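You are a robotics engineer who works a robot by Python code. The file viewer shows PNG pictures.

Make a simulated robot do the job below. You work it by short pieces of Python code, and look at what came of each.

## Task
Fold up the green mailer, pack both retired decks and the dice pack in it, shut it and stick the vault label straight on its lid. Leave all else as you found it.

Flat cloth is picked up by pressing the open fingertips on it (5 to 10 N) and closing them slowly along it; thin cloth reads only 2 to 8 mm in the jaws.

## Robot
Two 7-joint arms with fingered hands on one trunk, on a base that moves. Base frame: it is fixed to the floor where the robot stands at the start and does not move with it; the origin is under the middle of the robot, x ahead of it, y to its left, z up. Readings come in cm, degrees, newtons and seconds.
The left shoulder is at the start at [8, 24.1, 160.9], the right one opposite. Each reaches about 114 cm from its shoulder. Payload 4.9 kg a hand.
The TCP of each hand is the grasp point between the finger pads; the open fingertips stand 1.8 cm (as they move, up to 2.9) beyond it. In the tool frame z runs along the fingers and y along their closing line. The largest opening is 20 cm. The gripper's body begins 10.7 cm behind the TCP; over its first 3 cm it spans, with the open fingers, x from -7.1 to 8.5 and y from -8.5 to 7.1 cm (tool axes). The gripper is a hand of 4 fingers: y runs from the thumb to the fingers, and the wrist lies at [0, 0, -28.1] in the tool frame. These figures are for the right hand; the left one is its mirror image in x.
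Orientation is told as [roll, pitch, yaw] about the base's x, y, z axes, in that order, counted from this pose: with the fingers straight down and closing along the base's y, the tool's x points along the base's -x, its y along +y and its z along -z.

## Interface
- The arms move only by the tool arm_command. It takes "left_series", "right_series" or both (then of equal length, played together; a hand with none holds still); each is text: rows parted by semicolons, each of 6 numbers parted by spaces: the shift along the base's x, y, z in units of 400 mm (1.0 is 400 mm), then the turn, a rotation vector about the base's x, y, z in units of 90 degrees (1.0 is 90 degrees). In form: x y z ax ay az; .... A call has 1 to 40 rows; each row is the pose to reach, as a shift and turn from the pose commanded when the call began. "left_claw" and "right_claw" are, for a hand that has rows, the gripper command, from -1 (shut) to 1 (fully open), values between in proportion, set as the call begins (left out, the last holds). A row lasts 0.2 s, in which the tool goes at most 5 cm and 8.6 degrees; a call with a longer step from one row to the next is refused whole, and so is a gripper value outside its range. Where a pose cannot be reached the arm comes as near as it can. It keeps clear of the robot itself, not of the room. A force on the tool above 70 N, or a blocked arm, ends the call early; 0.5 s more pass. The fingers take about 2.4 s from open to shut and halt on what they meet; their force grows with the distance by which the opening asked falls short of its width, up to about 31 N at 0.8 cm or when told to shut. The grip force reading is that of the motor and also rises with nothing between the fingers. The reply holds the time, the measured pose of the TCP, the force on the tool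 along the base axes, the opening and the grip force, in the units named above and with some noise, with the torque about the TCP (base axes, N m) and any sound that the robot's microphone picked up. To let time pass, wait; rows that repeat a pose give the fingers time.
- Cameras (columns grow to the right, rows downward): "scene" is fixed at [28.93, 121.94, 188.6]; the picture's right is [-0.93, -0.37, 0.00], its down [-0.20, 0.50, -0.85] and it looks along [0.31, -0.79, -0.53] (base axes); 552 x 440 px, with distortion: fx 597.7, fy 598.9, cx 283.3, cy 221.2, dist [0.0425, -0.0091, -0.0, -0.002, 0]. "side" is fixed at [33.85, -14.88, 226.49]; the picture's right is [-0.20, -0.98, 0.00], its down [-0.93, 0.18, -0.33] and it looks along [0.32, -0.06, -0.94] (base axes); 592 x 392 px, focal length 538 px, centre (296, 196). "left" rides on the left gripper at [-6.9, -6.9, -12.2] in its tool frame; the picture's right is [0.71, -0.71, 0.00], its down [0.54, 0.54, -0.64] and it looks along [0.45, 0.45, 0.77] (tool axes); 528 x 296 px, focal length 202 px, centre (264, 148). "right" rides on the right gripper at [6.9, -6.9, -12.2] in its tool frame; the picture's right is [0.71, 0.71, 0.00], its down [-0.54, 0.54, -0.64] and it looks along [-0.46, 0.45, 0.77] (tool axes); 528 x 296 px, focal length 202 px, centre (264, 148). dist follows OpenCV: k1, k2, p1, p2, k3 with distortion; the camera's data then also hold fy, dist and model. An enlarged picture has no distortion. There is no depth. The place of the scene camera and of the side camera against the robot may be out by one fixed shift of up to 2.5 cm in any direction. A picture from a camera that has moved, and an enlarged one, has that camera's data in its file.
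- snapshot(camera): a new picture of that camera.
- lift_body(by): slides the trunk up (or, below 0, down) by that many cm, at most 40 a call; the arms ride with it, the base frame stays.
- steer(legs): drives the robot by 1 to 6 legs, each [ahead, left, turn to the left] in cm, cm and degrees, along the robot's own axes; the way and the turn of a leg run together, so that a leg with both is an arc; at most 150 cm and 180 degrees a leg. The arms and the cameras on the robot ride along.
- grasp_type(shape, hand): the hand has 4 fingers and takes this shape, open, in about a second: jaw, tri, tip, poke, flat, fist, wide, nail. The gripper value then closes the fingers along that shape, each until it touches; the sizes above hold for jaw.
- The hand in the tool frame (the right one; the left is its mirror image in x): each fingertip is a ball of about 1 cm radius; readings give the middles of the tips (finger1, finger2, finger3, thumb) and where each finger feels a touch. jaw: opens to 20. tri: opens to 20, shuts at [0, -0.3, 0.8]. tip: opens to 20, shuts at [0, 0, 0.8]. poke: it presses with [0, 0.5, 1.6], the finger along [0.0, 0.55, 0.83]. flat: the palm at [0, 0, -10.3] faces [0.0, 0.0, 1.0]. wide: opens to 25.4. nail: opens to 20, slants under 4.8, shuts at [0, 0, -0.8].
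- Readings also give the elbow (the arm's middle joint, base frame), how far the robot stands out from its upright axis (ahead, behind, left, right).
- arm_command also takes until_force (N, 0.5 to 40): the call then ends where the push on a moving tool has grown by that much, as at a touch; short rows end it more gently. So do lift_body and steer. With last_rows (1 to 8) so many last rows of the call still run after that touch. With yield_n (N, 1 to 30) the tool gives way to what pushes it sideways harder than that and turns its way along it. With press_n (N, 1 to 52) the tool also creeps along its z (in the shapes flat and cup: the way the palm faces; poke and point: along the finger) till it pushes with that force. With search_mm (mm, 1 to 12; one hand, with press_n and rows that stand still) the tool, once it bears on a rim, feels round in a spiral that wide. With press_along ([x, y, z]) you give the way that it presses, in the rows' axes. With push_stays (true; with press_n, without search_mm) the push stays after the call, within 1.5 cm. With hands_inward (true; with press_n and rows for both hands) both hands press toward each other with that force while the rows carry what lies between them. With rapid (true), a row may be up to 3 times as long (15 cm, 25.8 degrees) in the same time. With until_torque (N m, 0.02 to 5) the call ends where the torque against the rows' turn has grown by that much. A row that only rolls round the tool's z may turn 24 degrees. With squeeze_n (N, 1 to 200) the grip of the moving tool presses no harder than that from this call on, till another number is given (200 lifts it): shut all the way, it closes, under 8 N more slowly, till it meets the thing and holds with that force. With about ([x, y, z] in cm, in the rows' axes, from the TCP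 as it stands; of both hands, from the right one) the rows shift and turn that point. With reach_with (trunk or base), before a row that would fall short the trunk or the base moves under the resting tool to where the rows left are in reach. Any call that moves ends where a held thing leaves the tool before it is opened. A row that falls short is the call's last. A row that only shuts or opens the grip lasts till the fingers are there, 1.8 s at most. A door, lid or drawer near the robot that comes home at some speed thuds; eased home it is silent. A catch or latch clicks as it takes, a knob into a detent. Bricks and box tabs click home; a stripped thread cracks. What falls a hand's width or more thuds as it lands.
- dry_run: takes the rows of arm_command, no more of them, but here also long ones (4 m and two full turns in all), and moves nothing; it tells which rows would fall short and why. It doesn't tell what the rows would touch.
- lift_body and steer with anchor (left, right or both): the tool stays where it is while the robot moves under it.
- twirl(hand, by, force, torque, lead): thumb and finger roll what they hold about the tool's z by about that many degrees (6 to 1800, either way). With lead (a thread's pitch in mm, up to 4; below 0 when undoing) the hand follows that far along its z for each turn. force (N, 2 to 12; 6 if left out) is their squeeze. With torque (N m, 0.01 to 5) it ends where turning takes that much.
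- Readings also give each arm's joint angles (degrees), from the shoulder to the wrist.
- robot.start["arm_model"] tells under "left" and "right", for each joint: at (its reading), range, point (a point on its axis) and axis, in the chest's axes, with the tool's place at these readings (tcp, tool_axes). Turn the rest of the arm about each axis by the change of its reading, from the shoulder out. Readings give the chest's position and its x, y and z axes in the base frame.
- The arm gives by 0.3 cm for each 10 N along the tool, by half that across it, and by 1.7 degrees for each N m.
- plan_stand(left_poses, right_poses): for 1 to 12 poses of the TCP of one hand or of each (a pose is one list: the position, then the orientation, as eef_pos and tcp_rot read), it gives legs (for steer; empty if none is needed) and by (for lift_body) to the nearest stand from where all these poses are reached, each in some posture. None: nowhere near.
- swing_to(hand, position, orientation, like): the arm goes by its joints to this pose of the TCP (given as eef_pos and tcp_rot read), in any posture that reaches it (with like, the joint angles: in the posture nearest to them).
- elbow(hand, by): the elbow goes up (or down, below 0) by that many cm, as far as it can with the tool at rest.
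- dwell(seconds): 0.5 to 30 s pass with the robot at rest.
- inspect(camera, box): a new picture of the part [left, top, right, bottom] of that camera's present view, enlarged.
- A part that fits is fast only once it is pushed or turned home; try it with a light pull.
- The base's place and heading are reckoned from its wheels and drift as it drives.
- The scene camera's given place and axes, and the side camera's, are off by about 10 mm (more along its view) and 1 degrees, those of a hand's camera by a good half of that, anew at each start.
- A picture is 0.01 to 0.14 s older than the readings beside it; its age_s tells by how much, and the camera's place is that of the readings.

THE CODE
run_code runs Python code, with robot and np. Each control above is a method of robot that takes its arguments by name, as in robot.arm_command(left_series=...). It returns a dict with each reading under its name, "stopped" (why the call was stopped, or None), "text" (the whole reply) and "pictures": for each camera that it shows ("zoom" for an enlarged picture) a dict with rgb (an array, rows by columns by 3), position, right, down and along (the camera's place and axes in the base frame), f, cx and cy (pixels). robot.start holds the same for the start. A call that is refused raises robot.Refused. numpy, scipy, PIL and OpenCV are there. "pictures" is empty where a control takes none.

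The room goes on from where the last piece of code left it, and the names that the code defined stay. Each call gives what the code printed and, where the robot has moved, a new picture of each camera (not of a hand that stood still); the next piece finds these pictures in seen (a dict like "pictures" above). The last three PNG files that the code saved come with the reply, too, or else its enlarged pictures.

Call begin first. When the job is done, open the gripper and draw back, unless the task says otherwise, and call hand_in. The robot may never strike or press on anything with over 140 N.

Request:
begin()

```text
The code runs in /workdir/runs/start0.
t: 0.0
left_eef_pos: [63.7, 22.5, 104.96]
left_tcp_rot: [0.1, 0.1, -0.1]
left_ft_force: [0.0, -0.2, -0.2]
left_torque: [0.0, -0.01, -0.02]
left_gripper_width: 19.99
left_finger_force: 0.0
left_shape: jaw
left_fingertips: [[-11.0, 0.02, 0.72], [0.0, 10.91, 0.8], [11.07, -0.05, 0.74], [-0.02, -11.01, 0.77]]
left_joint angles: [-14.9, 16.6, 16.6, 99.7, -5.1, -115.4, 86.7]
left_elbow: [24.38, 20.82, 119.31]
right_eef_pos: [54.79, -69.99, 114.12]
right_tcp_rot: [0.1, 0.0, 0.0]
right_ft_force: [0.2, 0.7, -0.2]
right_torque: [0.03, 0.03, -0.02]
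right_gripper_width: 19.96
right_finger_force: 0.1
right_shape: jaw
right_fingertips: [[10.87, 0.03, 0.9], [-0.01, 10.94, 0.72], [-10.91, -0.02, 0.84], [0.02, -11.0, 0.73]]
right_joint angles: [88.4, 63.8, -84.8, 88.0, 63.5, -93.6, -92.5]
right_elbow: [13.26, -64.09, 141.35]
trunk travel left (down, up): [-62.7, 21.3]
robot x, y, heading: [0.01, 0.22, -0.1]
stands out: [75.8, 30.0, 34.7, 82.1]
chest position: [0.54, -0.48, 160.8]
chest axes: [[1.0, 0.0, -0.0034], [0.0, 1.0, 0.0023], [0.0034, -0.0023, 1.0]]
at 0 s; pictures: scene, right, left, side
```

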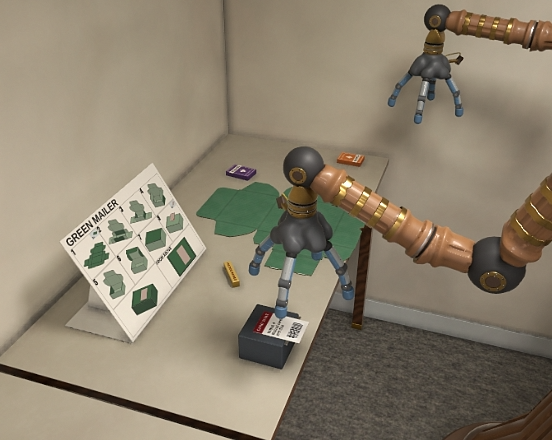

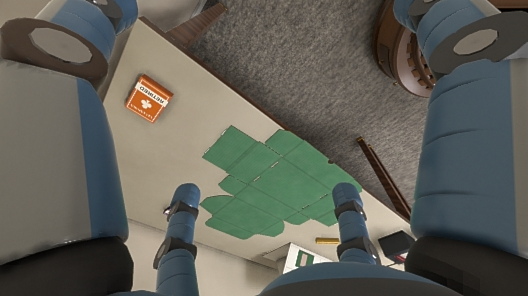

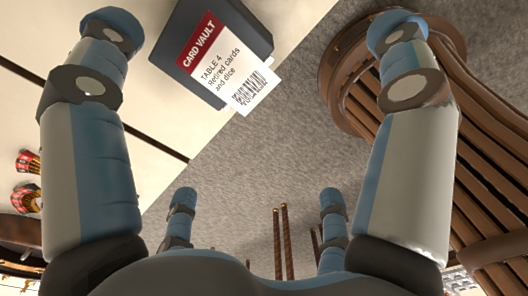

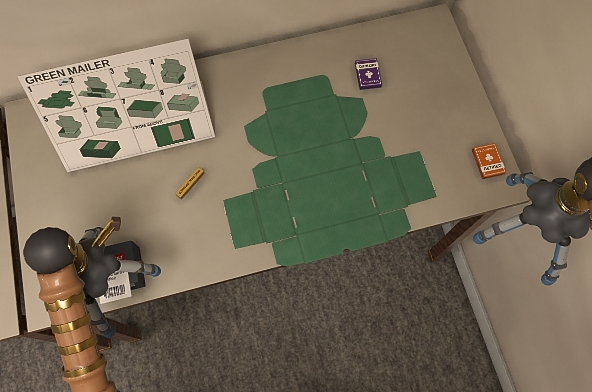

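```python
from PIL import Image
import cv2, json
def save(p,name,scale=1):
    im=Image.fromarray(p['rgb'] if isinstance(p,dict) else p)
    if scale!=1: im=im.resize((int(im.width*scale),int(im.height*scale)),Image.LANCZOS)
    im.save(name)
r=robot.inspect(camera='side',box=[10,30,225,180]); print(r['text']); print({k:(v if k!='rgb' else v.shape) for k,v in r['pictures']['zoom'].items()})
save(r['pictures']['zoom'],'a.png',2)
r=robot.inspect(camera='scene',box=[50,155,215,350]); save(r['pictures']['zoom'],'b.png',2)
r=robot.inspect(camera='side',box=[210,60,450,280]); save(r['pictures']['zoom'],'c.png',2)
print(robot.start.keys())
print(robot.start['arm_model'])
for k,p in robot.start['pictures'].items(): print(k,{a:b for a,b in p.items() if a!='rgb'})
```

```text
2.61 times; it has an f, cx and cy of its own
{'position': array([ 33.85, -14.88, 226.49]), 'right': array([-0.1956, -0.9807,  0.    ]), 'down': array([-0.9262,  0.1847, -0.3286]), 'along': array([ 0.3223, -0.0643, -0.9445]), 'f': 1407.3, 'cx': 762.5, 'cy': 433.8, 'age_s': 0.051, 'rgb': (392, 592, 3)}
dict_keys(['stopped', 'text', 't', 'left_eef_pos', 'left_tcp_rot', 'left_ft_force', 'left_torque', 'left_gripper_width', 'left_finger_force', 'left_shape', 'left_fingertips', 'left_joint angles', 'left_elbow', 'right_eef_pos', 'right_tcp_rot', 'right_ft_force', 'right_torque', 'right_gripper_width', 'right_finger_force', 'right_shape', 'right_fingertips', 'right_joint angles', 'right_elbow', 'trunk travel left (down, up)', 'robot x, y, heading', 'stands out', 'chest position', 'chest axes', 'pictures', 'arm_model'])
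{'left': {'at': [-14.89, 16.59, 16.61, 99.66, -5.1, -115.36, 86.73], 'range': [[-107.0, 107.0], [-66.0, 124.0], [-147.0, 147.0], [2.0, 147.0], [-164.0, 164.0], [-115.0, 115.0], [-172.0, 172.0]], 'point': [[7.41, 24.49, 11.02], [7.45, 24.46, -0.02], [11.19, 23.45, -12.86], [23.91, 21.26, -41.68], [37.6, 21.68, -39.67], [62.85, 23.17, -27.5], [62.89, 23.14, -34.5]], 'axis': [[-0.0034, 0.0023, 1.0], [-0.2569, -0.9664, 0.0013], [-0.2792, 0.0756, 0.9573], [0.0183, -0.9963, 0.084], [-0.8996, -0.0531, -0.4334], [0.057, -0.9984, 0.0039], [-0.0059, 0.0036, 1.0]], 'slides': [False, False, False, False, False, False, False], 'tcp': [63.02, 23.07, -55.57], 'tool_axes': [[-1.0, 0.0001, -0.0059], [0.0001, 1.0, -0.0036], [0.0059, -0.0036, -1.0]]}, 'right': {'at': [88.4, 63.77, -84.8, 88.01, 63.48, -93.65, -92.47], 'range': [[-107.0, 107.0], [-66.0, 124.0], [-147.0, 147.0], [2.0, 147.0], [-164.0, 164.0], [-115.0, 115.0], [-172.0, 172.0]], 'point': [[7.41, -23.7, 11.13], [7.45, -23.72, 0.1], [7.81, -35.77, -5.81], [12.76, -63.92, -19.22], [25.9, -68.2, -20.14], [53.87, -69.41, -18.19], [53.91, -69.43, -25.19]], 'axis': [[0.0034, -0.0023, -1.0], [-0.9996, -0.028, -0.0034], [0.0266, -0.8977, -0.4398], [-0.0813, -0.4405, 0.8941], [0.9967, -0.0431, 0.0694], [-0.0434, -0.9991, 0.0033], [0.0057, -0.0035, -1.0]], 'slides': [False, False, False, False, False, False, False], 'tcp': [54.03, -69.51, -46.26], 'tool_axes': [[-1.0, 0.0003, -0.0057], [0.0003, 1.0, -0.0035], [0.0057, -0.0035, -1.0]]}}
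scene {'position': array([ 28.93, 121.94, 188.6 ]), 'right': array([-0.9292, -0.3695,  0.    ]), 'down': array([-0.1973,  0.4962, -0.8455]), 'along': array([ 0.3124, -0.7856, -0.534 ]), 'f': 597.7, 'cx': 283.3, 'cy': 221.2, 'fy': 598.9, 'dist': array([ 0.0425, -0.0091, -0.    , -0.002 ,  0.    ]), 'model': 'radial', 'age_s': 0.046}
right {'position': array([ 47.9, -77. , 126.3]), 'right': array([-0.707 ,  0.7072,  0.0013]), 'down': array([0.5429, 0.5416, 0.6419]), 'along': array([ 0.4533,  0.4545, -0.7668]), 'f': 202.5, 'cx': 264.0, 'cy': 148.0, 'age_s': 0.022}
left {'position': array([ 70.69,  15.61, 117.35]), 'right': array([-0.7082, -0.706 ,  0.0028]), 'down': array([-0.5386,  0.5428,  0.6443]), 'along': array([-0.4564,  0.4548, -0.7648]), 'f': 202.5, 'cx': 264.0, 'cy': 148.0, 'age_s': 0.028}
side {'position': array([ 33.85, -14.88, 226.49]), 'right': array([-0.1956, -0.9807,  0.    ]), 'down': array([-0.9262,  0.1847, -0.3286]), 'along': array([ 0.3223, -0.0643, -0.9445]), 'f': 538.5, 'cx': 296.0, 'cy': 196.0, 'age_s': 0.051}
at 0 s; pictures: a.png, b.png, c.png
```

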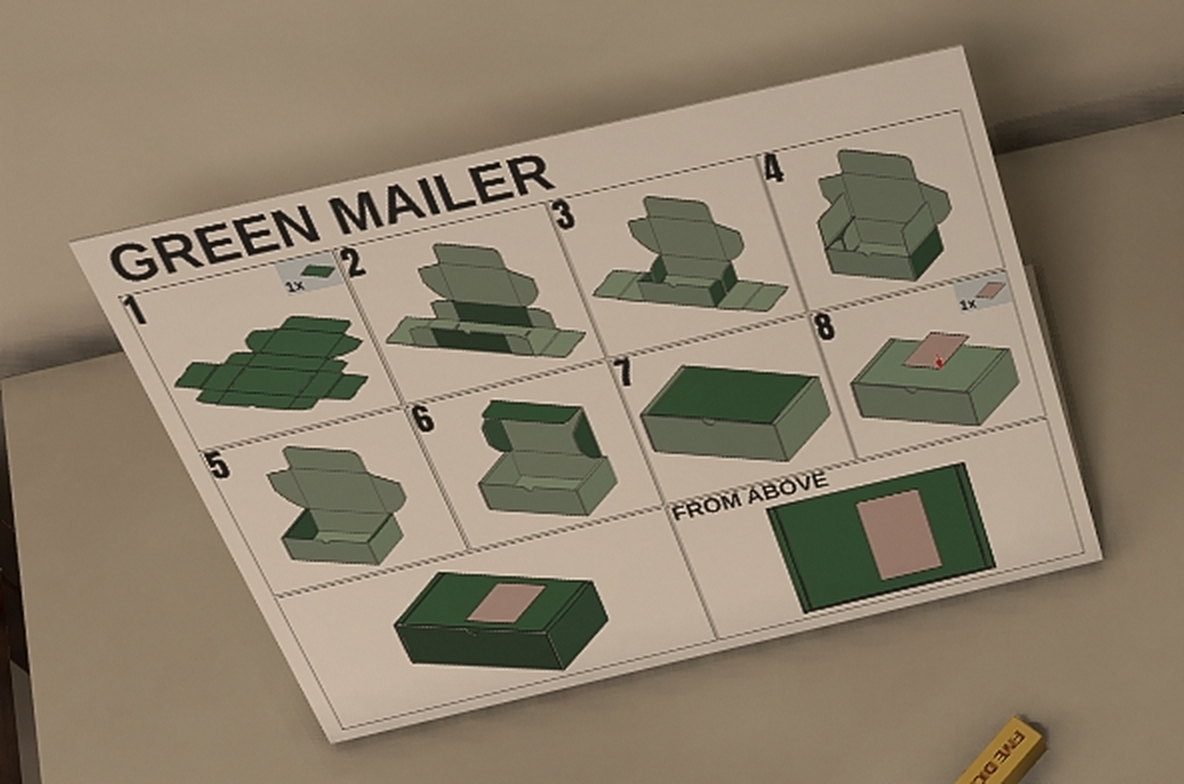

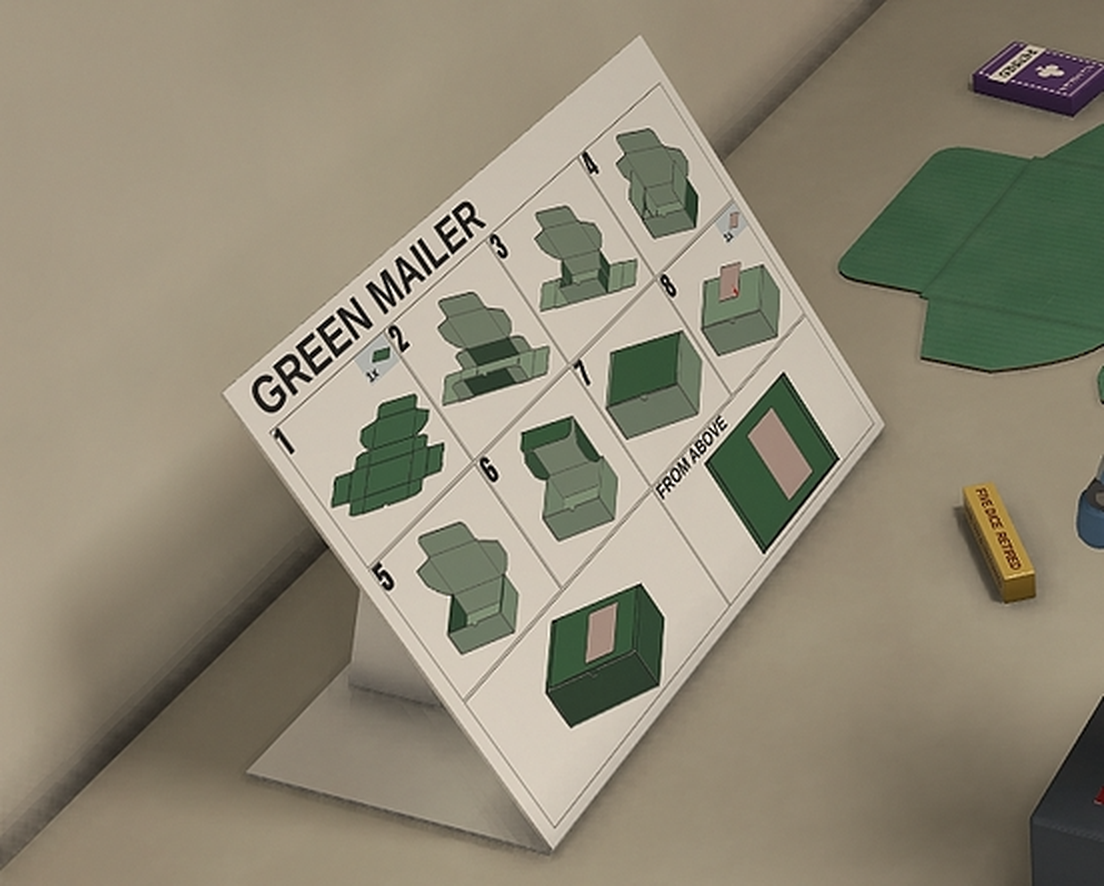

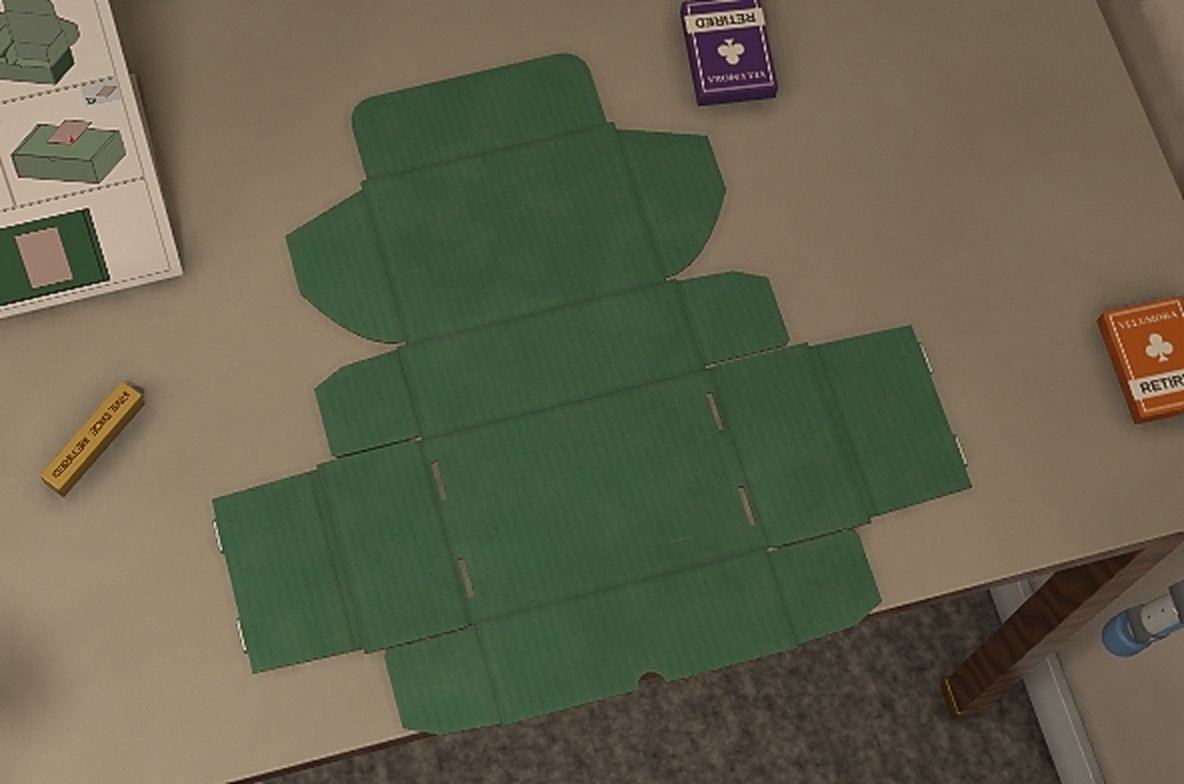

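```python
r=robot.inspect(camera='side',box=[30,65,120,125]); save(r['pictures']['zoom'],'a.png',2)
r=robot.inspect(camera='side',box=[110,50,205,113]); save(r['pictures']['zoom'],'b.png',2)
r=robot.inspect(camera='side',box=[50,95,205,170]); save(r['pictures']['zoom'],'c.png',2)
```

```text
at 0 s; pictures: a.png, b.png, c.png
```

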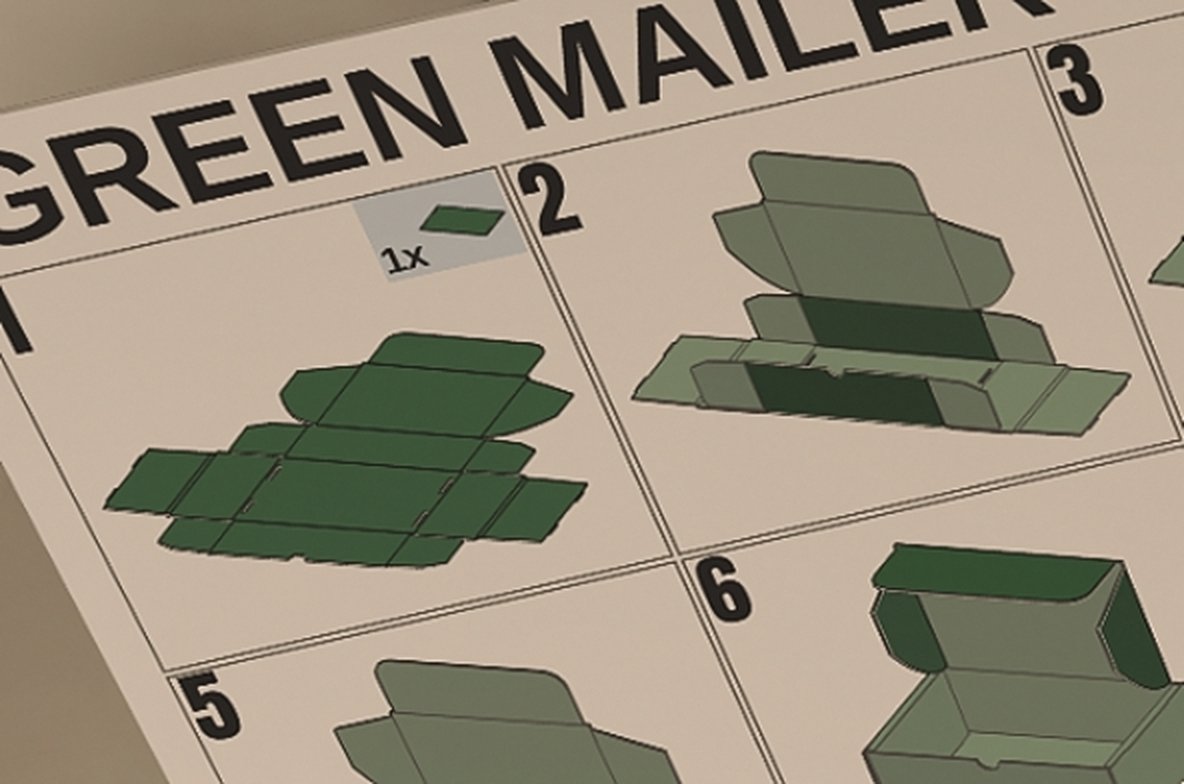

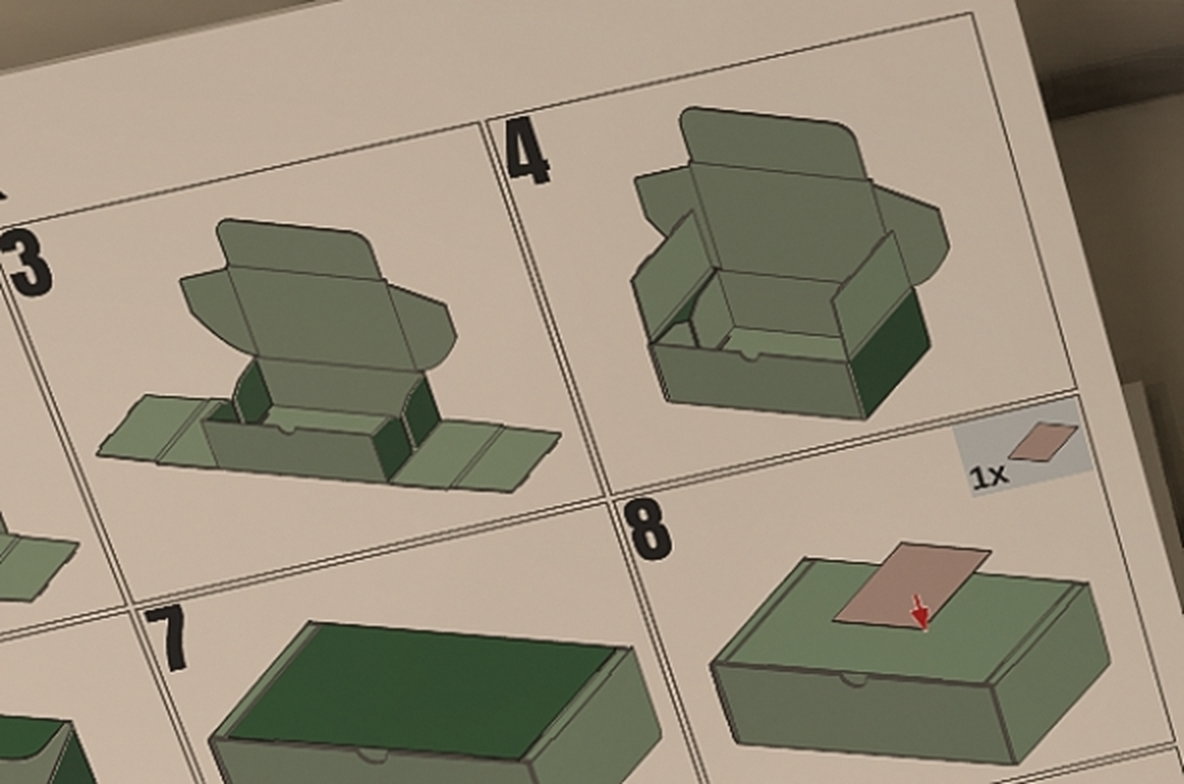

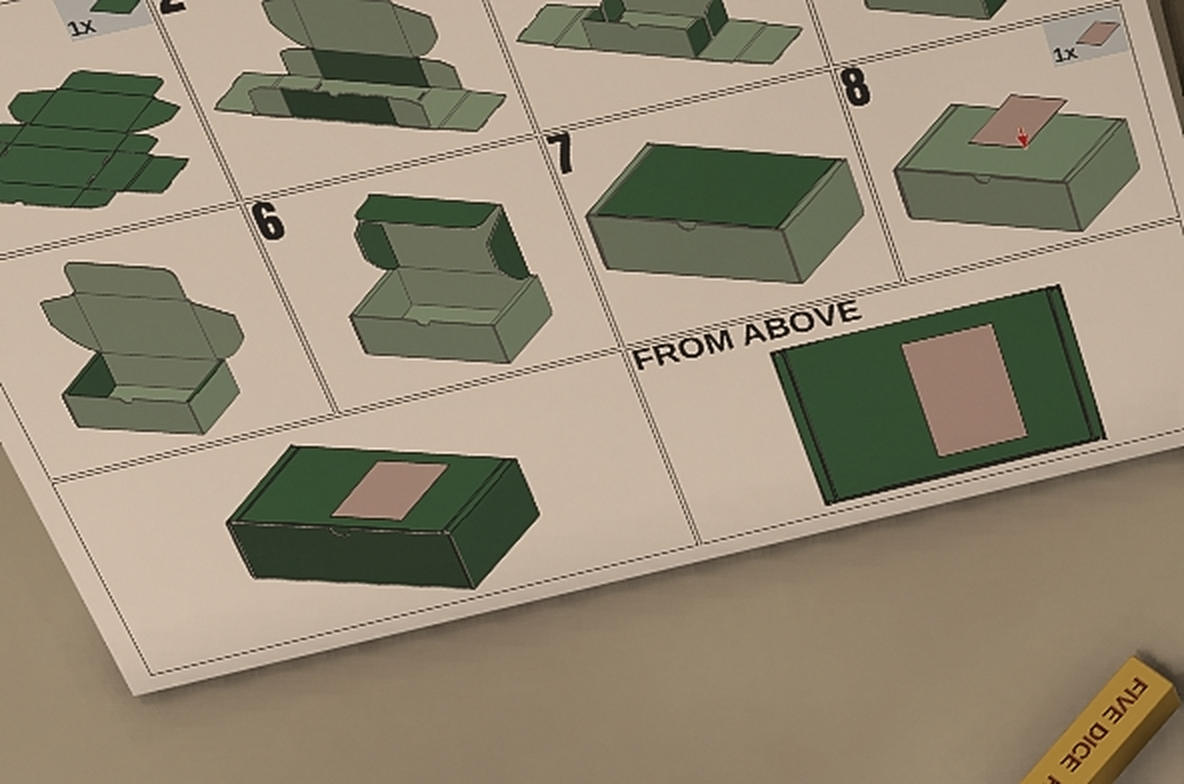

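```python
from scipy.spatial.transform import Rotation as Rot
np.set_printoptions(precision=2,suppress=True,linewidth=160)
def ray(p,u,v):
    if 'dist' in p:
        K=np.array([[p['f'],0,p['cx']],[0,p.get('fy',p['f']),p['cy']],[0,0,1]])
        x,y=cv2.undistortPoints(np.array([[[u,v]]],float),K,np.array(p['dist'],float))[0,0]
    else: x,y=(u-p['cx'])/p['f'],(v-p['cy'])/p['f']
    d=np.array(p['along'])+x*np.array(p['right'])+y*np.array(p['down'])
    return np.array(p['position'],float),d/np.linalg.norm(d)
def onz(p,u,v,z):
    o,d=ray(p,u,v); return o+d*(z-o[2])/d[2]
def proj(p,X):
    X=np.array(X,float)-p['position']; z=X@p['along']
    x=X@p['right']/z; y=X@p['down']/z
    if 'dist' in p:
        k1,k2,p1,p2,k3=p['dist']; r2=x*x+y*y; g=1+k1*r2+k2*r2*r2
        x,y=x*g+2*p1*x*y+p2*(r2+2*x*x), y*g+p1*(r2+2*y*y)+2*p2*x*y
    return np.stack([p['cx']+p['f']*x,p['cy']+p.get('fy',p['f'])*y],-1)
def tri(rays):
    A=np.zeros((3,3));b=np.zeros(3)
    for o,d in rays:
        M=np.eye(3)-np.outer(d,d);A+=M;b+=M@o
    X=np.linalg.solve(A,b)
    return X,[float(np.linalg.norm(np.cross(X-o,d))) for o,d in rays]
Z={}
def zoom(cam,box,name,scale=2):
    r=robot.inspect(camera=cam,box=box); p=r['pictures']['zoom']; Z[name]=p; save(p,name+'.png',scale); return p
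zoom('scene',[185,140,385,290],'a')
zoom('left',[130,0,330,130],'b')
zoom('right',[110,60,420,270],'c')
```

```text
at 0 s; pictures: a.png, b.png, c.png
```

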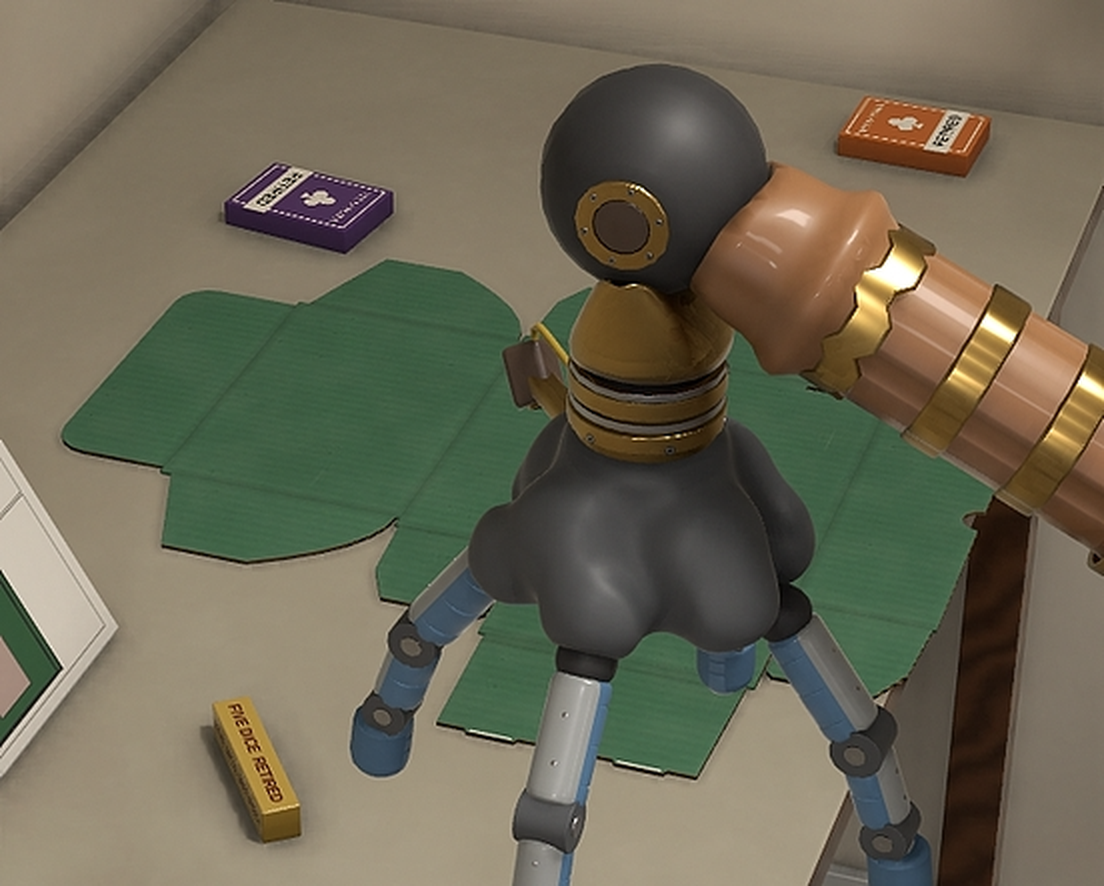

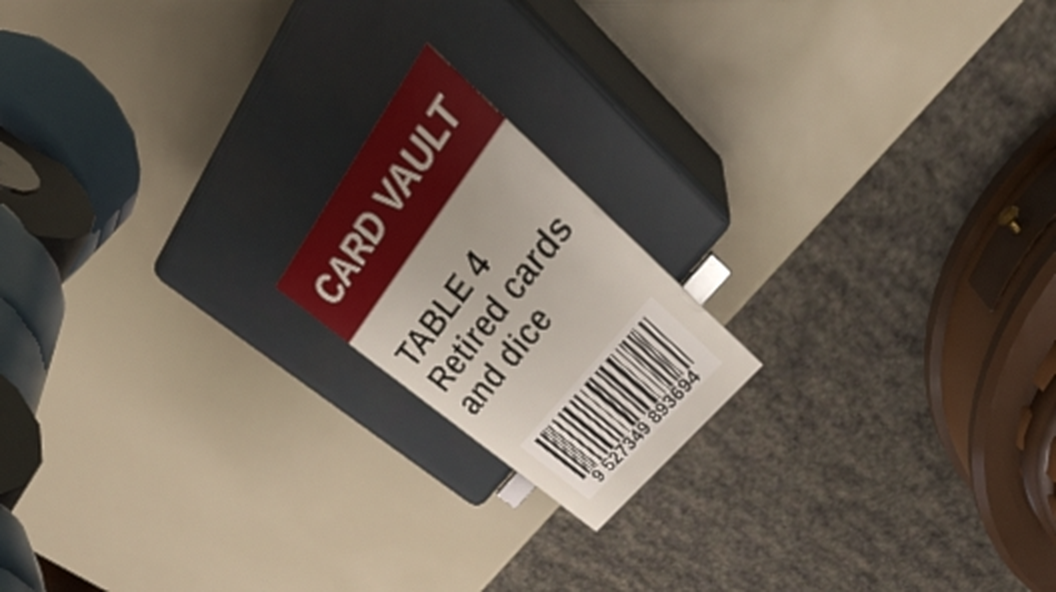

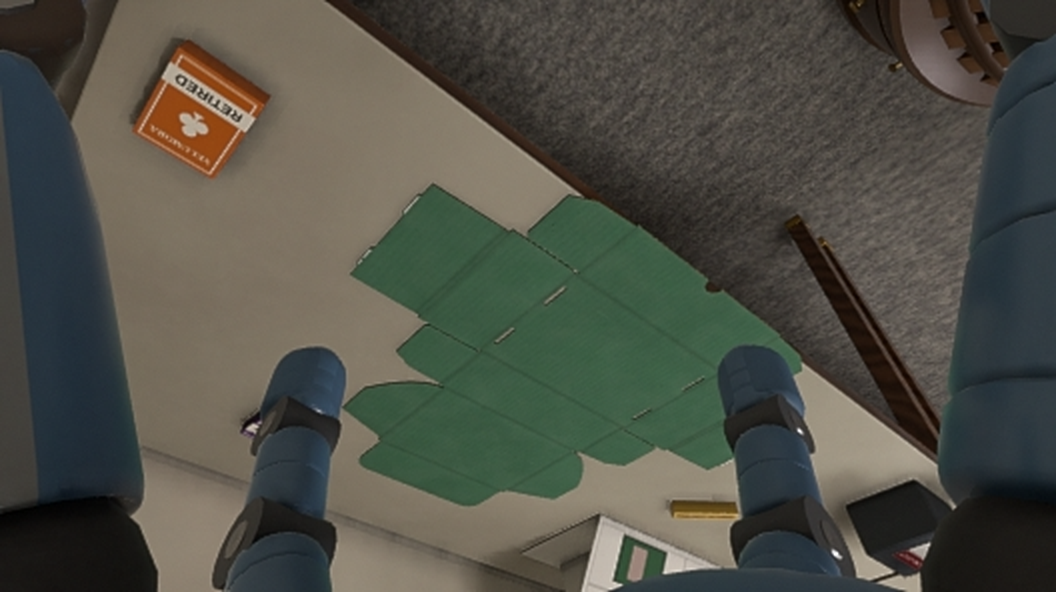

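```python
ps=robot.inspect(camera='side',box=[210,60,450,280])['pictures']['zoom']
def r2(p,u,v,s=2): return ray(p,(u+0.5)/s-0.5,(v+0.5)/s-0.5)
print(tri([r2(ps,912,326),r2(Z['c'],351,273)]))
print(tri([r2(ps,971,487),r2(Z['c'],433,184)]))
print(tri([r2(ps,213,499),r2(Z['c'],708,469),r2(Z['a'],438,723)]))
print(tri([r2(ps,213,499),r2(Z['a'],438,723)]))
print(tri([r2(ps,253,672),r2(Z['a'],696,776)]))
print(tri([r2(ps,707,136),r2(Z['a'],387,261),r2(Z['c'],344,407)]))
print(tri([r2(ps,287,236),r2(Z['a'],163,545)]))
```

```text
(array([ 88.64, -62.06,  83.43]), [0.5165883523156751, 0.5165883523156558])
(array([ 74.28, -62.95,  83.52]), [0.5232013156568047, 0.5232013156568291])
(array([84.53, -4.78, 85.04]), [0.42950785685445414, 1.405979411481699, 1.0782600520224843])
(array([84.84, -4.6 , 86.06]), [0.26134298928171634, 0.2613429892816766])
(array([70.82, -5.44, 85.94]), [0.3565025344434241, 0.35650253444342894])
(array([108.  , -49.92,  84.98]), [0.4785710398681608, 0.8192422269004027, 1.1375372634598522])
(array([105.72, -13.93,  86.34]), [0.16497586495392372, 0.16497586495394004])
at 0 s; pictures: 011_zoom.png
```

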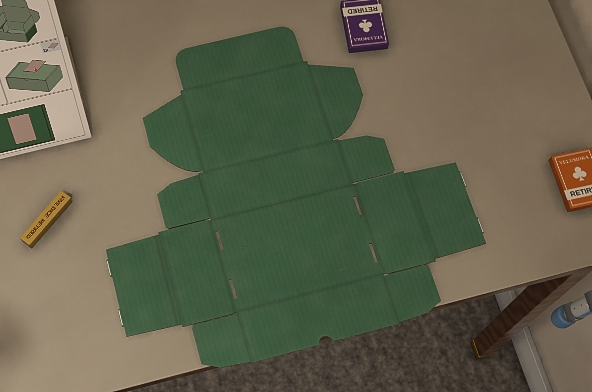

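```python
def ortho(p,x0,x1,y0,y1,z,s=14,grid=5,name=None):
    # picture up = +x, picture left = +y
    H=int((x1-x0)*s);W=int((y1-y0)*s)
    yy,xx=np.meshgrid(y1-(np.arange(W)+.5)/s,x1-(np.arange(H)+.5)/s)
    P=np.stack([xx,yy,np.full_like(xx,z)],-1).reshape(-1,3)
    uv=proj(p,P).reshape(H,W,2).astype(np.float32)
    im=cv2.remap(p['rgb'],uv[...,0],uv[...,1],cv2.INTER_CUBIC)
    im=np.ascontiguousarray(im)
    if grid:
        ov=im.copy()
        for x in np.arange(np.ceil(x0/grid)*grid,x1,grid):
            v=int((x1-x)*s); cv2.line(ov,(0,v),(W,v),(255,255,0),1); cv2.putText(im,'%g'%x,(2,v-2),0,.45,(255,255,255),1);cv2.putText(ov,'%g'%x,(2,v-2),0,.45,(255,255,255),1)
        for y in np.arange(np.ceil(y0/grid)*grid,y1,grid):
            u=int((y1-y)*s); cv2.line(ov,(u,0),(u,H),(255,255,0),1); cv2.putText(im,'%g'%y,(u+2,12),0,.45,(255,255,255),1);cv2.putText(ov,'%g'%y,(u+2,12),0,.45,(255,255,255),1)
        im=cv2.addWeighted(im,.75,ov,.25,0)
    if name: save(im,name+'.png')
    return im
ortho(ps,58,122,-70,2,85.3,s=16,name='a');
p=robot.snapshot(camera='side')['pictures']['side']
ortho(p,40,135,-95,55,85.3,s=8,grid=10,name='b');
```

```text
at 0 s; pictures: a.png, b.png
```

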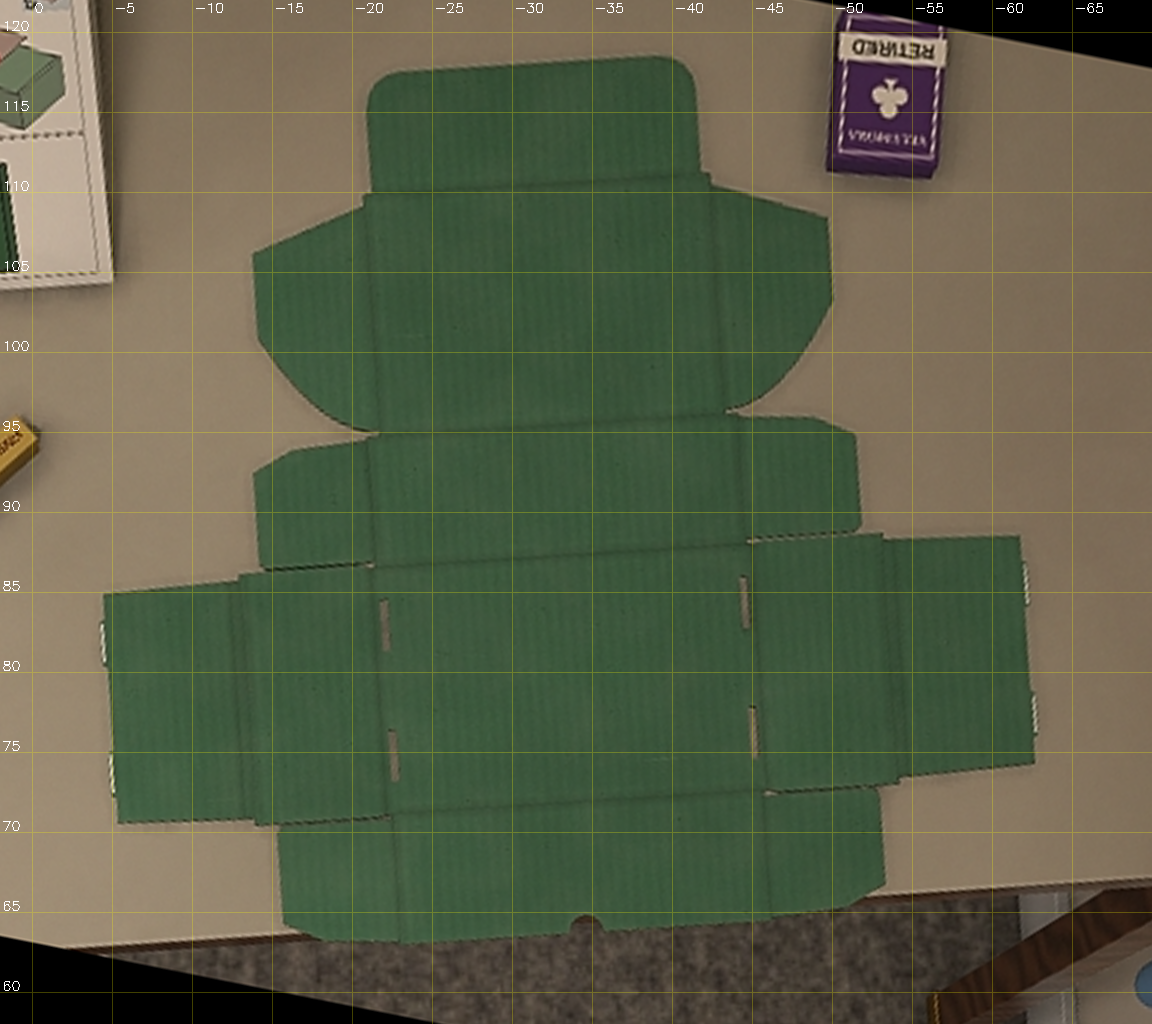

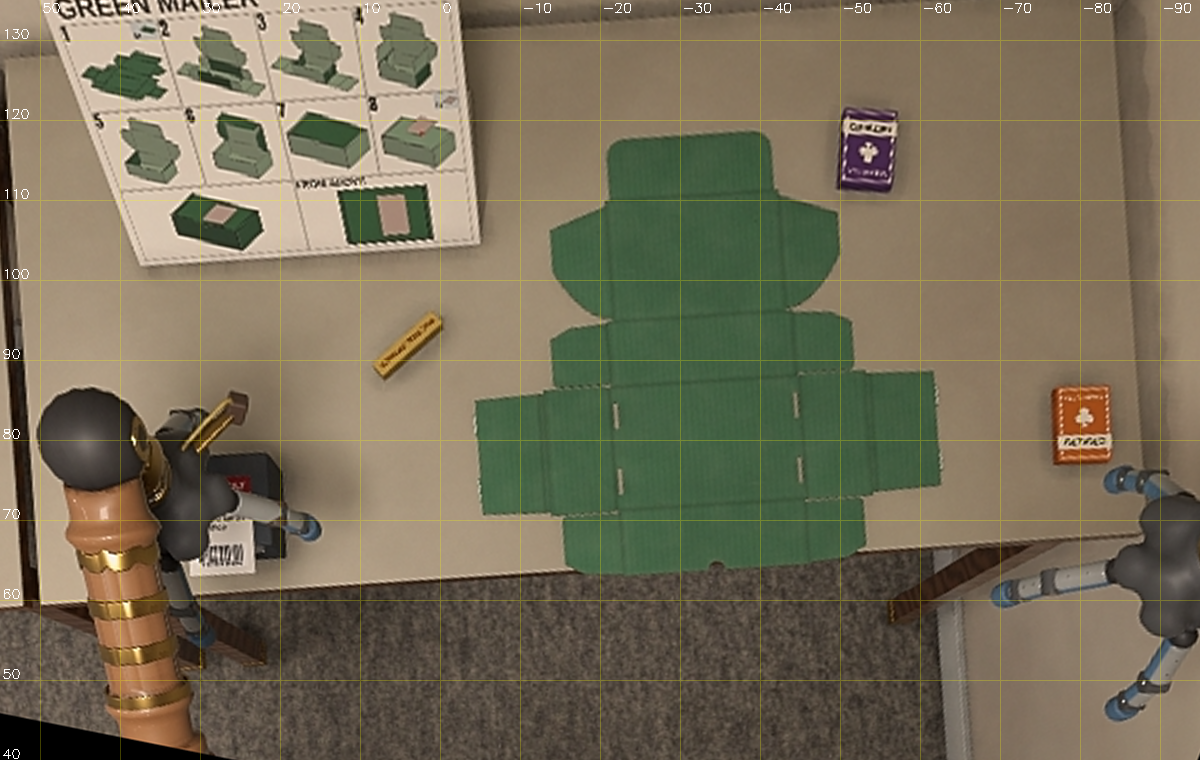

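```python
R0=np.diag([-1.,1,-1])
def rpy2R(r): return Rot.from_euler('xyz',r,degrees=True).as_matrix()@R0
def R2rpy(R): return Rot.from_matrix(R@R0).as_euler('xyz',degrees=True)
S={'last':robot.start}
def upd(r):
    if 'left_eef_pos' in r or 'right_eef_pos' in r:
        d=dict(S['last']); d.update(r); S['last']=d
    return r
def pose(h):
    r=S['last']; return np.array(r[h+'_eef_pos'],float),rpy2R(r[h+'_tcp_rot'])
def tips(h):
    p,R=pose(h); return p+np.array(S['last'][h+'_fingertips'])@R.T
def brief(r,hs=('left','right')):
    for h in hs:
        if h+'_eef_pos' in r: print(h[0].upper(),np.array(r[h+'_eef_pos']),np.array(r[h+'_tcp_rot']),'F',r[h+'_ft_force'],'w',r[h+'_gripper_width'],'gf',r[h+'_finger_force'],'el',np.round(r[h+'_elbow']))
    ex=[l for l in r['text'].split('\n') if not any(l.startswith(k) for k in ['t:','left_eef','left_tcp','left_ft','left_torque','left_gripper','left_finger_f','left_shape','left_fingertips','left_joint','left_elbow','right_eef','right_tcp','right_ft','right_torque','right_gripper','right_finger_f','right_shape','right_fingertips','right_joint','right_elbow','trunk travel','robot x','stands out','chest'])]
    if ex: print('   ',' | '.join(ex))
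    if r.get('stopped'): print('   STOPPED:',r['stopped'])
p=robot.start['pictures']['side']
print('wall floor line',onz(p,462,262,0),onz(p,505,385,0), 'table corner',onz(p,447,4,85.3),onz(p,527,195,85.3))
r=upd(robot.arm_command(left_series='0 0 0.1 0 0 0;0 0 0.2 0 0 0; 0 -0.1 0.25 0 0 0;0 -0.2 0.25 0 0 0;0 -0.3 0.25 0 0 0;0 -0.4 0.25 0 0 0;0 -0.5 0.25 0 0 0'))
print(r['text'])
r=upd(robot.grasp_type(shape='nail',hand='left')); print(r['text'])
r=upd(robot.arm_command(left_series='0 0 0 0 0 0;0 0 0 0 0 0',left_claw=-0.6)); print(r['text'])
```

```text
wall floor line [ 68.   -93.99   0.  ] [ 17.03 -96.11  -0.  ] table corner [135.85 -84.02  85.3 ] [ 69.77 -87.48  85.3 ]
t: 4.6
left_eef_pos: [63.68, 2.76, 114.83]
left_tcp_rot: [-0.1, 0.1, 0.0]
left_ft_force: [-0.1, -0.8, -0.3]
left_torque: [0.03, 0.0, 0.01]
left_gripper_width: 19.99
left_finger_force: 0.1
left_shape: jaw
left_fingertips: [[-11.0, 0.02, 0.72], [0.0, 10.91, 0.8], [11.07, -0.05, 0.74], [-0.02, -11.01, 0.77]]
left_joint angles: [-70.8, 60.1, 85.5, 100.1, -60.7, -98.9, 64.3]
left_elbow: [24.66, -11.26, 139.25]
right_eef_pos: [54.76, -70.0, 114.09]
right_tcp_rot: [0.1, 0.0, 0.0]
right_ft_force: [-0.4, 0.9, -0.6]
right_torque: [0.02, -0.01, -0.03]
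right_gripper_width: 19.96
right_finger_force: 0.1
right_shape: jaw
right_fingertips: [[10.87, 0.03, 0.9], [-0.01, 10.94, 0.72], [-10.91, -0.02, 0.84], [0.02, -11.0, 0.73]]
right_joint angles: [88.4, 63.8, -84.8, 88.3, 63.5, -93.8, -92.2]
right_elbow: [13.26, -64.09, 141.35]
left joints allow a turn about the tool's z of: [250.0, -110.0]
trunk travel left (down, up): [-62.7, 21.3]
robot x, y, heading: [0.01, 0.22, -0.1]
stands out: [75.8, 30.0, 33.9, 82.1]
chest position: [0.57, -0.56, 160.97]
chest axes: [[1.0, -0.0001, -0.0033], [0.0001, 1.0, 0.0038], [0.0033, -0.0038, 1.0]]
t: 5.5
left_eef_pos: [63.71, 2.77, 114.83]
left_tcp_rot: [-0.1, 0.1, 0.0]
left_ft_force: [0.2, -0.6, -0.3]
left_torque: [0.0, -0.01, -0.01]
left_gripper_width: 19.99
left_finger_force: 0.1
left_shape: nail
left_fingertips: [[-14.39, -0.04, -1.22], [0.0, 10.91, 0.8], [14.37, 0.07, -1.12], [-0.02, -11.01, 0.77]]
left_joint angles: [-70.8, 60.1, 85.5, 100.1, -60.7, -98.9, 64.3]
left_elbow: [24.66, -11.26, 139.25]
right_eef_pos: [54.78, -69.97, 114.09]
right_tcp_rot: [0.1, 0.0, 0.0]
right_ft_force: [-0.1, 0.4, -0.1]
right_torque: [-0.01, 0.05, 0.0]
right_gripper_width: 19.96
right_finger_force: 0.1
right_shape: jaw
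right_fingertips: [[10.87, 0.03, 0.9], [-0.01, 10.94, 0.72], [-10.91, -0.02, 0.84], [0.02, -11.0, 0.73]]
right_joint angles: [88.4, 63.8, -84.8, 88.3, 63.5, -93.8, -92.2]
right_elbow: [13.26, -64.09, 141.35]
trunk travel left (down, up): [-62.7, 21.3]
robot x, y, heading: [0.01, 0.22, -0.1]
stands out: [79.4, 30.0, 33.9, 82.1]
chest position: [0.59, -0.54, 160.97]
chest axes: [[1.0, 0.0, -0.0035], [0.0, 1.0, 0.0036], [0.0035, -0.0036, 1.0]]
t: 9.2
left_eef_pos: [63.7, 2.77, 114.82]
left_tcp_rot: [-0.1, 0.1, 0.0]
left_ft_force: [-0.8, -0.4, 0.0]
left_mean force: [0.2, -0.03, 0.0]
left_torque: [-0.02, -0.01, -0.04]
left_gripper_width: 3.96
left_finger_force: 0.0
left_shape: nail
left_fingertips: [[-14.46, 0.05, -1.29], [-0.02, 2.79, -0.74], [14.47, 0.0, -1.25], [-0.06, -2.99, -0.79]]
left_joint angles: [-70.8, 60.1, 85.5, 100.1, -60.7, -98.9, 64.3]
left_elbow: [24.66, -11.26, 139.25]
right_eef_pos: [54.78, -69.98, 114.09]
right_tcp_rot: [0.1, 0.0, 0.0]
right_ft_force: [0.3, 0.9, -0.1]
right_mean force: [-0.06, 0.01, -0.07]
right_torque: [0.0, -0.02, 0.0]
right_gripper_width: 19.96
right_finger_force: 0.1
right_shape: jaw
right_fingertips: [[10.87, 0.03, 0.9], [-0.01, 10.94, 0.72], [-10.91, -0.02, 0.84], [0.02, -11.0, 0.73]]
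right_joint angles: [88.4, 63.8, -84.8, 88.3, 63.5, -93.8, -92.2]
right_elbow: [13.26, -64.09, 141.35]
left joints allow a turn about the tool's z of: [250.0, -110.0]
trunk travel left (down, up): [-62.7, 21.3]
robot x, y, heading: [0.01, 0.22, -0.1]
stands out: [79.6, 30.0, 33.9, 82.1]
chest position: [0.58, -0.54, 160.97]
chest axes: [[1.0, 0.0, -0.0034], [0.0, 1.0, 0.0037], [0.0034, -0.0037, 1.0]]
at 9 s; pictures: scene, left, side
```

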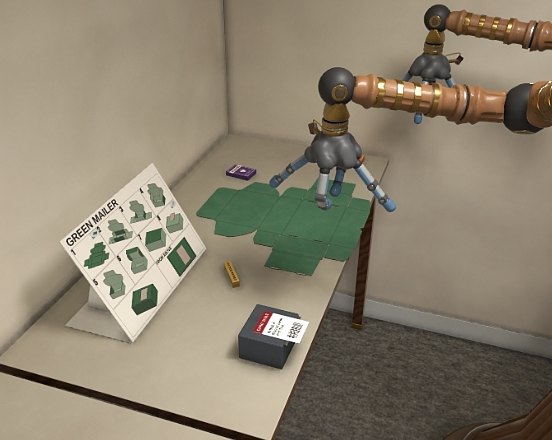

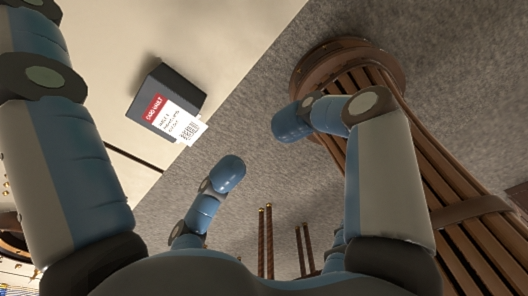

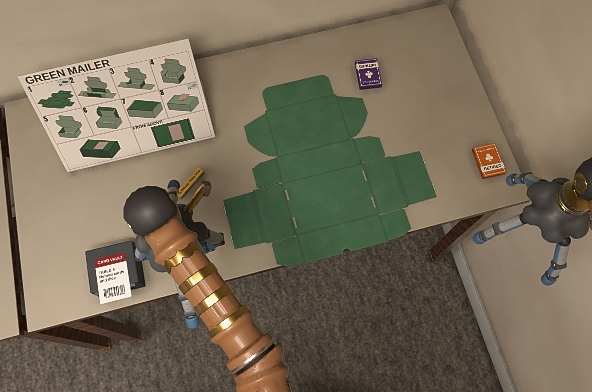

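```python
CMD={h:pose(h) for h in ('left','right')}
CMD['left']=(np.array([63.7,2.75,114.85]),rpy2R([0,0,0])); CMD['right']=(np.array([54.78,-69.98,114.1]),rpy2R([0,0,0]))
def interp(p0,Ra,wps,step,astep):
    out=[];p,R=p0,Ra
    for q,Q in wps:
        rv=Rot.from_matrix(Q@R.T).as_rotvec()
        n=max(1,int(np.ceil(max(np.linalg.norm(q-p)/step,np.degrees(np.linalg.norm(rv))/astep)-1e-6)))
        for i in range(1,n+1): out.append((p+(q-p)*i/n,Rot.from_rotvec(rv*i/n).as_matrix()@R))
        p,R=q,Q
    return out
def rows(base,ps_):
    p0,Ra=base
    return ';'.join(' '.join('%.5f'%v for v in np.r_[(p-p0)/40,Rot.from_matrix(R@Ra.T).as_rotvec()/(np.pi/2)]) for p,R in ps_)
def norm_wps(h,wps):
    out=[];p,R=CMD[h]
    for w in wps:
        if isinstance(w,tuple): q,Q=w
        else: q,Q=w,None
        if q is not None: p=np.array(q,float)
        if Q is not None: R=np.array(Q) if np.shape(Q)==(3,3) else rpy2R(Q)
        out.append((p,R))
    return out
def claw(w): return float(np.clip(w/10-1,-1,1))
def sync(h): CMD[h]=pose(h)
def go(left=None,right=None,step=3.0,astep=7.0,lw=None,rw=None,hold=0,quiet=False,**kw):
    """absolute waypoints: list of pos or (pos,rot)"""
    P={}
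    for h,w in (('left',left),('right',right)):
        if w is not None: P[h]=interp(*CMD[h],norm_wps(h,w),step,astep)
    if len(P)==2 and len(left)==len(right):
        # keep waypoints in step
        W={h:norm_wps(h,w) for h,w in (('left',left),('right',right))}; cur=dict(CMD); P={'left':[],'right':[]}
        for i in range(len(left)):
            n=max(len(interp(*cur[h],[W[h][i]],step,astep)) for h in W)
            for h in W:
                p,R=cur[h];q,Q=W[h][i];rv=Rot.from_matrix(Q@R.T).as_rotvec()
                P[h]+=[(p+(q-p)*k/n,Rot.from_rotvec(rv*k/n).as_matrix()@R) for k in range(1,n+1)]
                cur[h]=W[h][i]
    n=max(len(v) for v in P.values())+hold
    for h in P: P[h]+= [P[h][-1]]*(n-len(P[h]))
    i=0
    while i<n:
        a=dict(kw)
        for h in P: a[h+'_series']=rows(CMD[h],P[h][i:i+40])
        if i==0:
            if lw is not None: a['left_claw']=claw(lw)
            if rw is not None: a['right_claw']=claw(rw)
        r=upd(robot.arm_command(**a))
        bad=bool(r.get('stopped')) or 'short' in r['text']
        for h in P:
            CMD[h]=P[h][i:i+40][-1]
            e=np.linalg.norm(pose(h)[0]-CMD[h][0])
            if bad or 'press_n' in kw or 'yield_n' in kw: sync(h)
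            elif e>0.6 and not quiet: print('  off target',h,pose(h)[0]-CMD[h][0])
        if bad: break
        i+=40
    if not quiet or bad: brief(r,tuple(P))
    return r
def shape(h,s):
    r=upd(robot.grasp_type(shape=s,hand=h)); 
    if r.get('stopped'): brief(r,(h,))
    return r
def zoomat(cam,X,half,name,scale=2):
    p=robot.snapshot(camera=cam)['pictures'][cam]
    u,v=proj(p,X); d=(np.array(X)-p['position'])@p['along']; H,W=p['rgb'].shape[:2]
    hw=half*p['f']/d; hh=hw*H/W
    hw=min(hw,W/2);hh=min(hh,H/2)
    u=np.clip(u,hw,W-hw);v=np.clip(v,hh,H-hh)
    return zoom(cam,[int(u-hw),int(v-hh),int(u+hw),int(v+hh)],name,scale)
go(left=[([64,5,112],[0,0,-68])])
zoomat('scene',[64,5,118],18,'a')
zoom('left',[170,80,350,220],'b')
```

```text
L [ 63.84   4.98 112.07] [ -0.1   0.2 -68.1] F [0.2, -0.7, -0.1] w 3.98 gf 0.2 el [ 25.  -7. 133.]
    left joints allow a turn about the tool's z of: [180.0, -180.0]
at 12 s; pictures: scene, left, side, a.png, b.png
```

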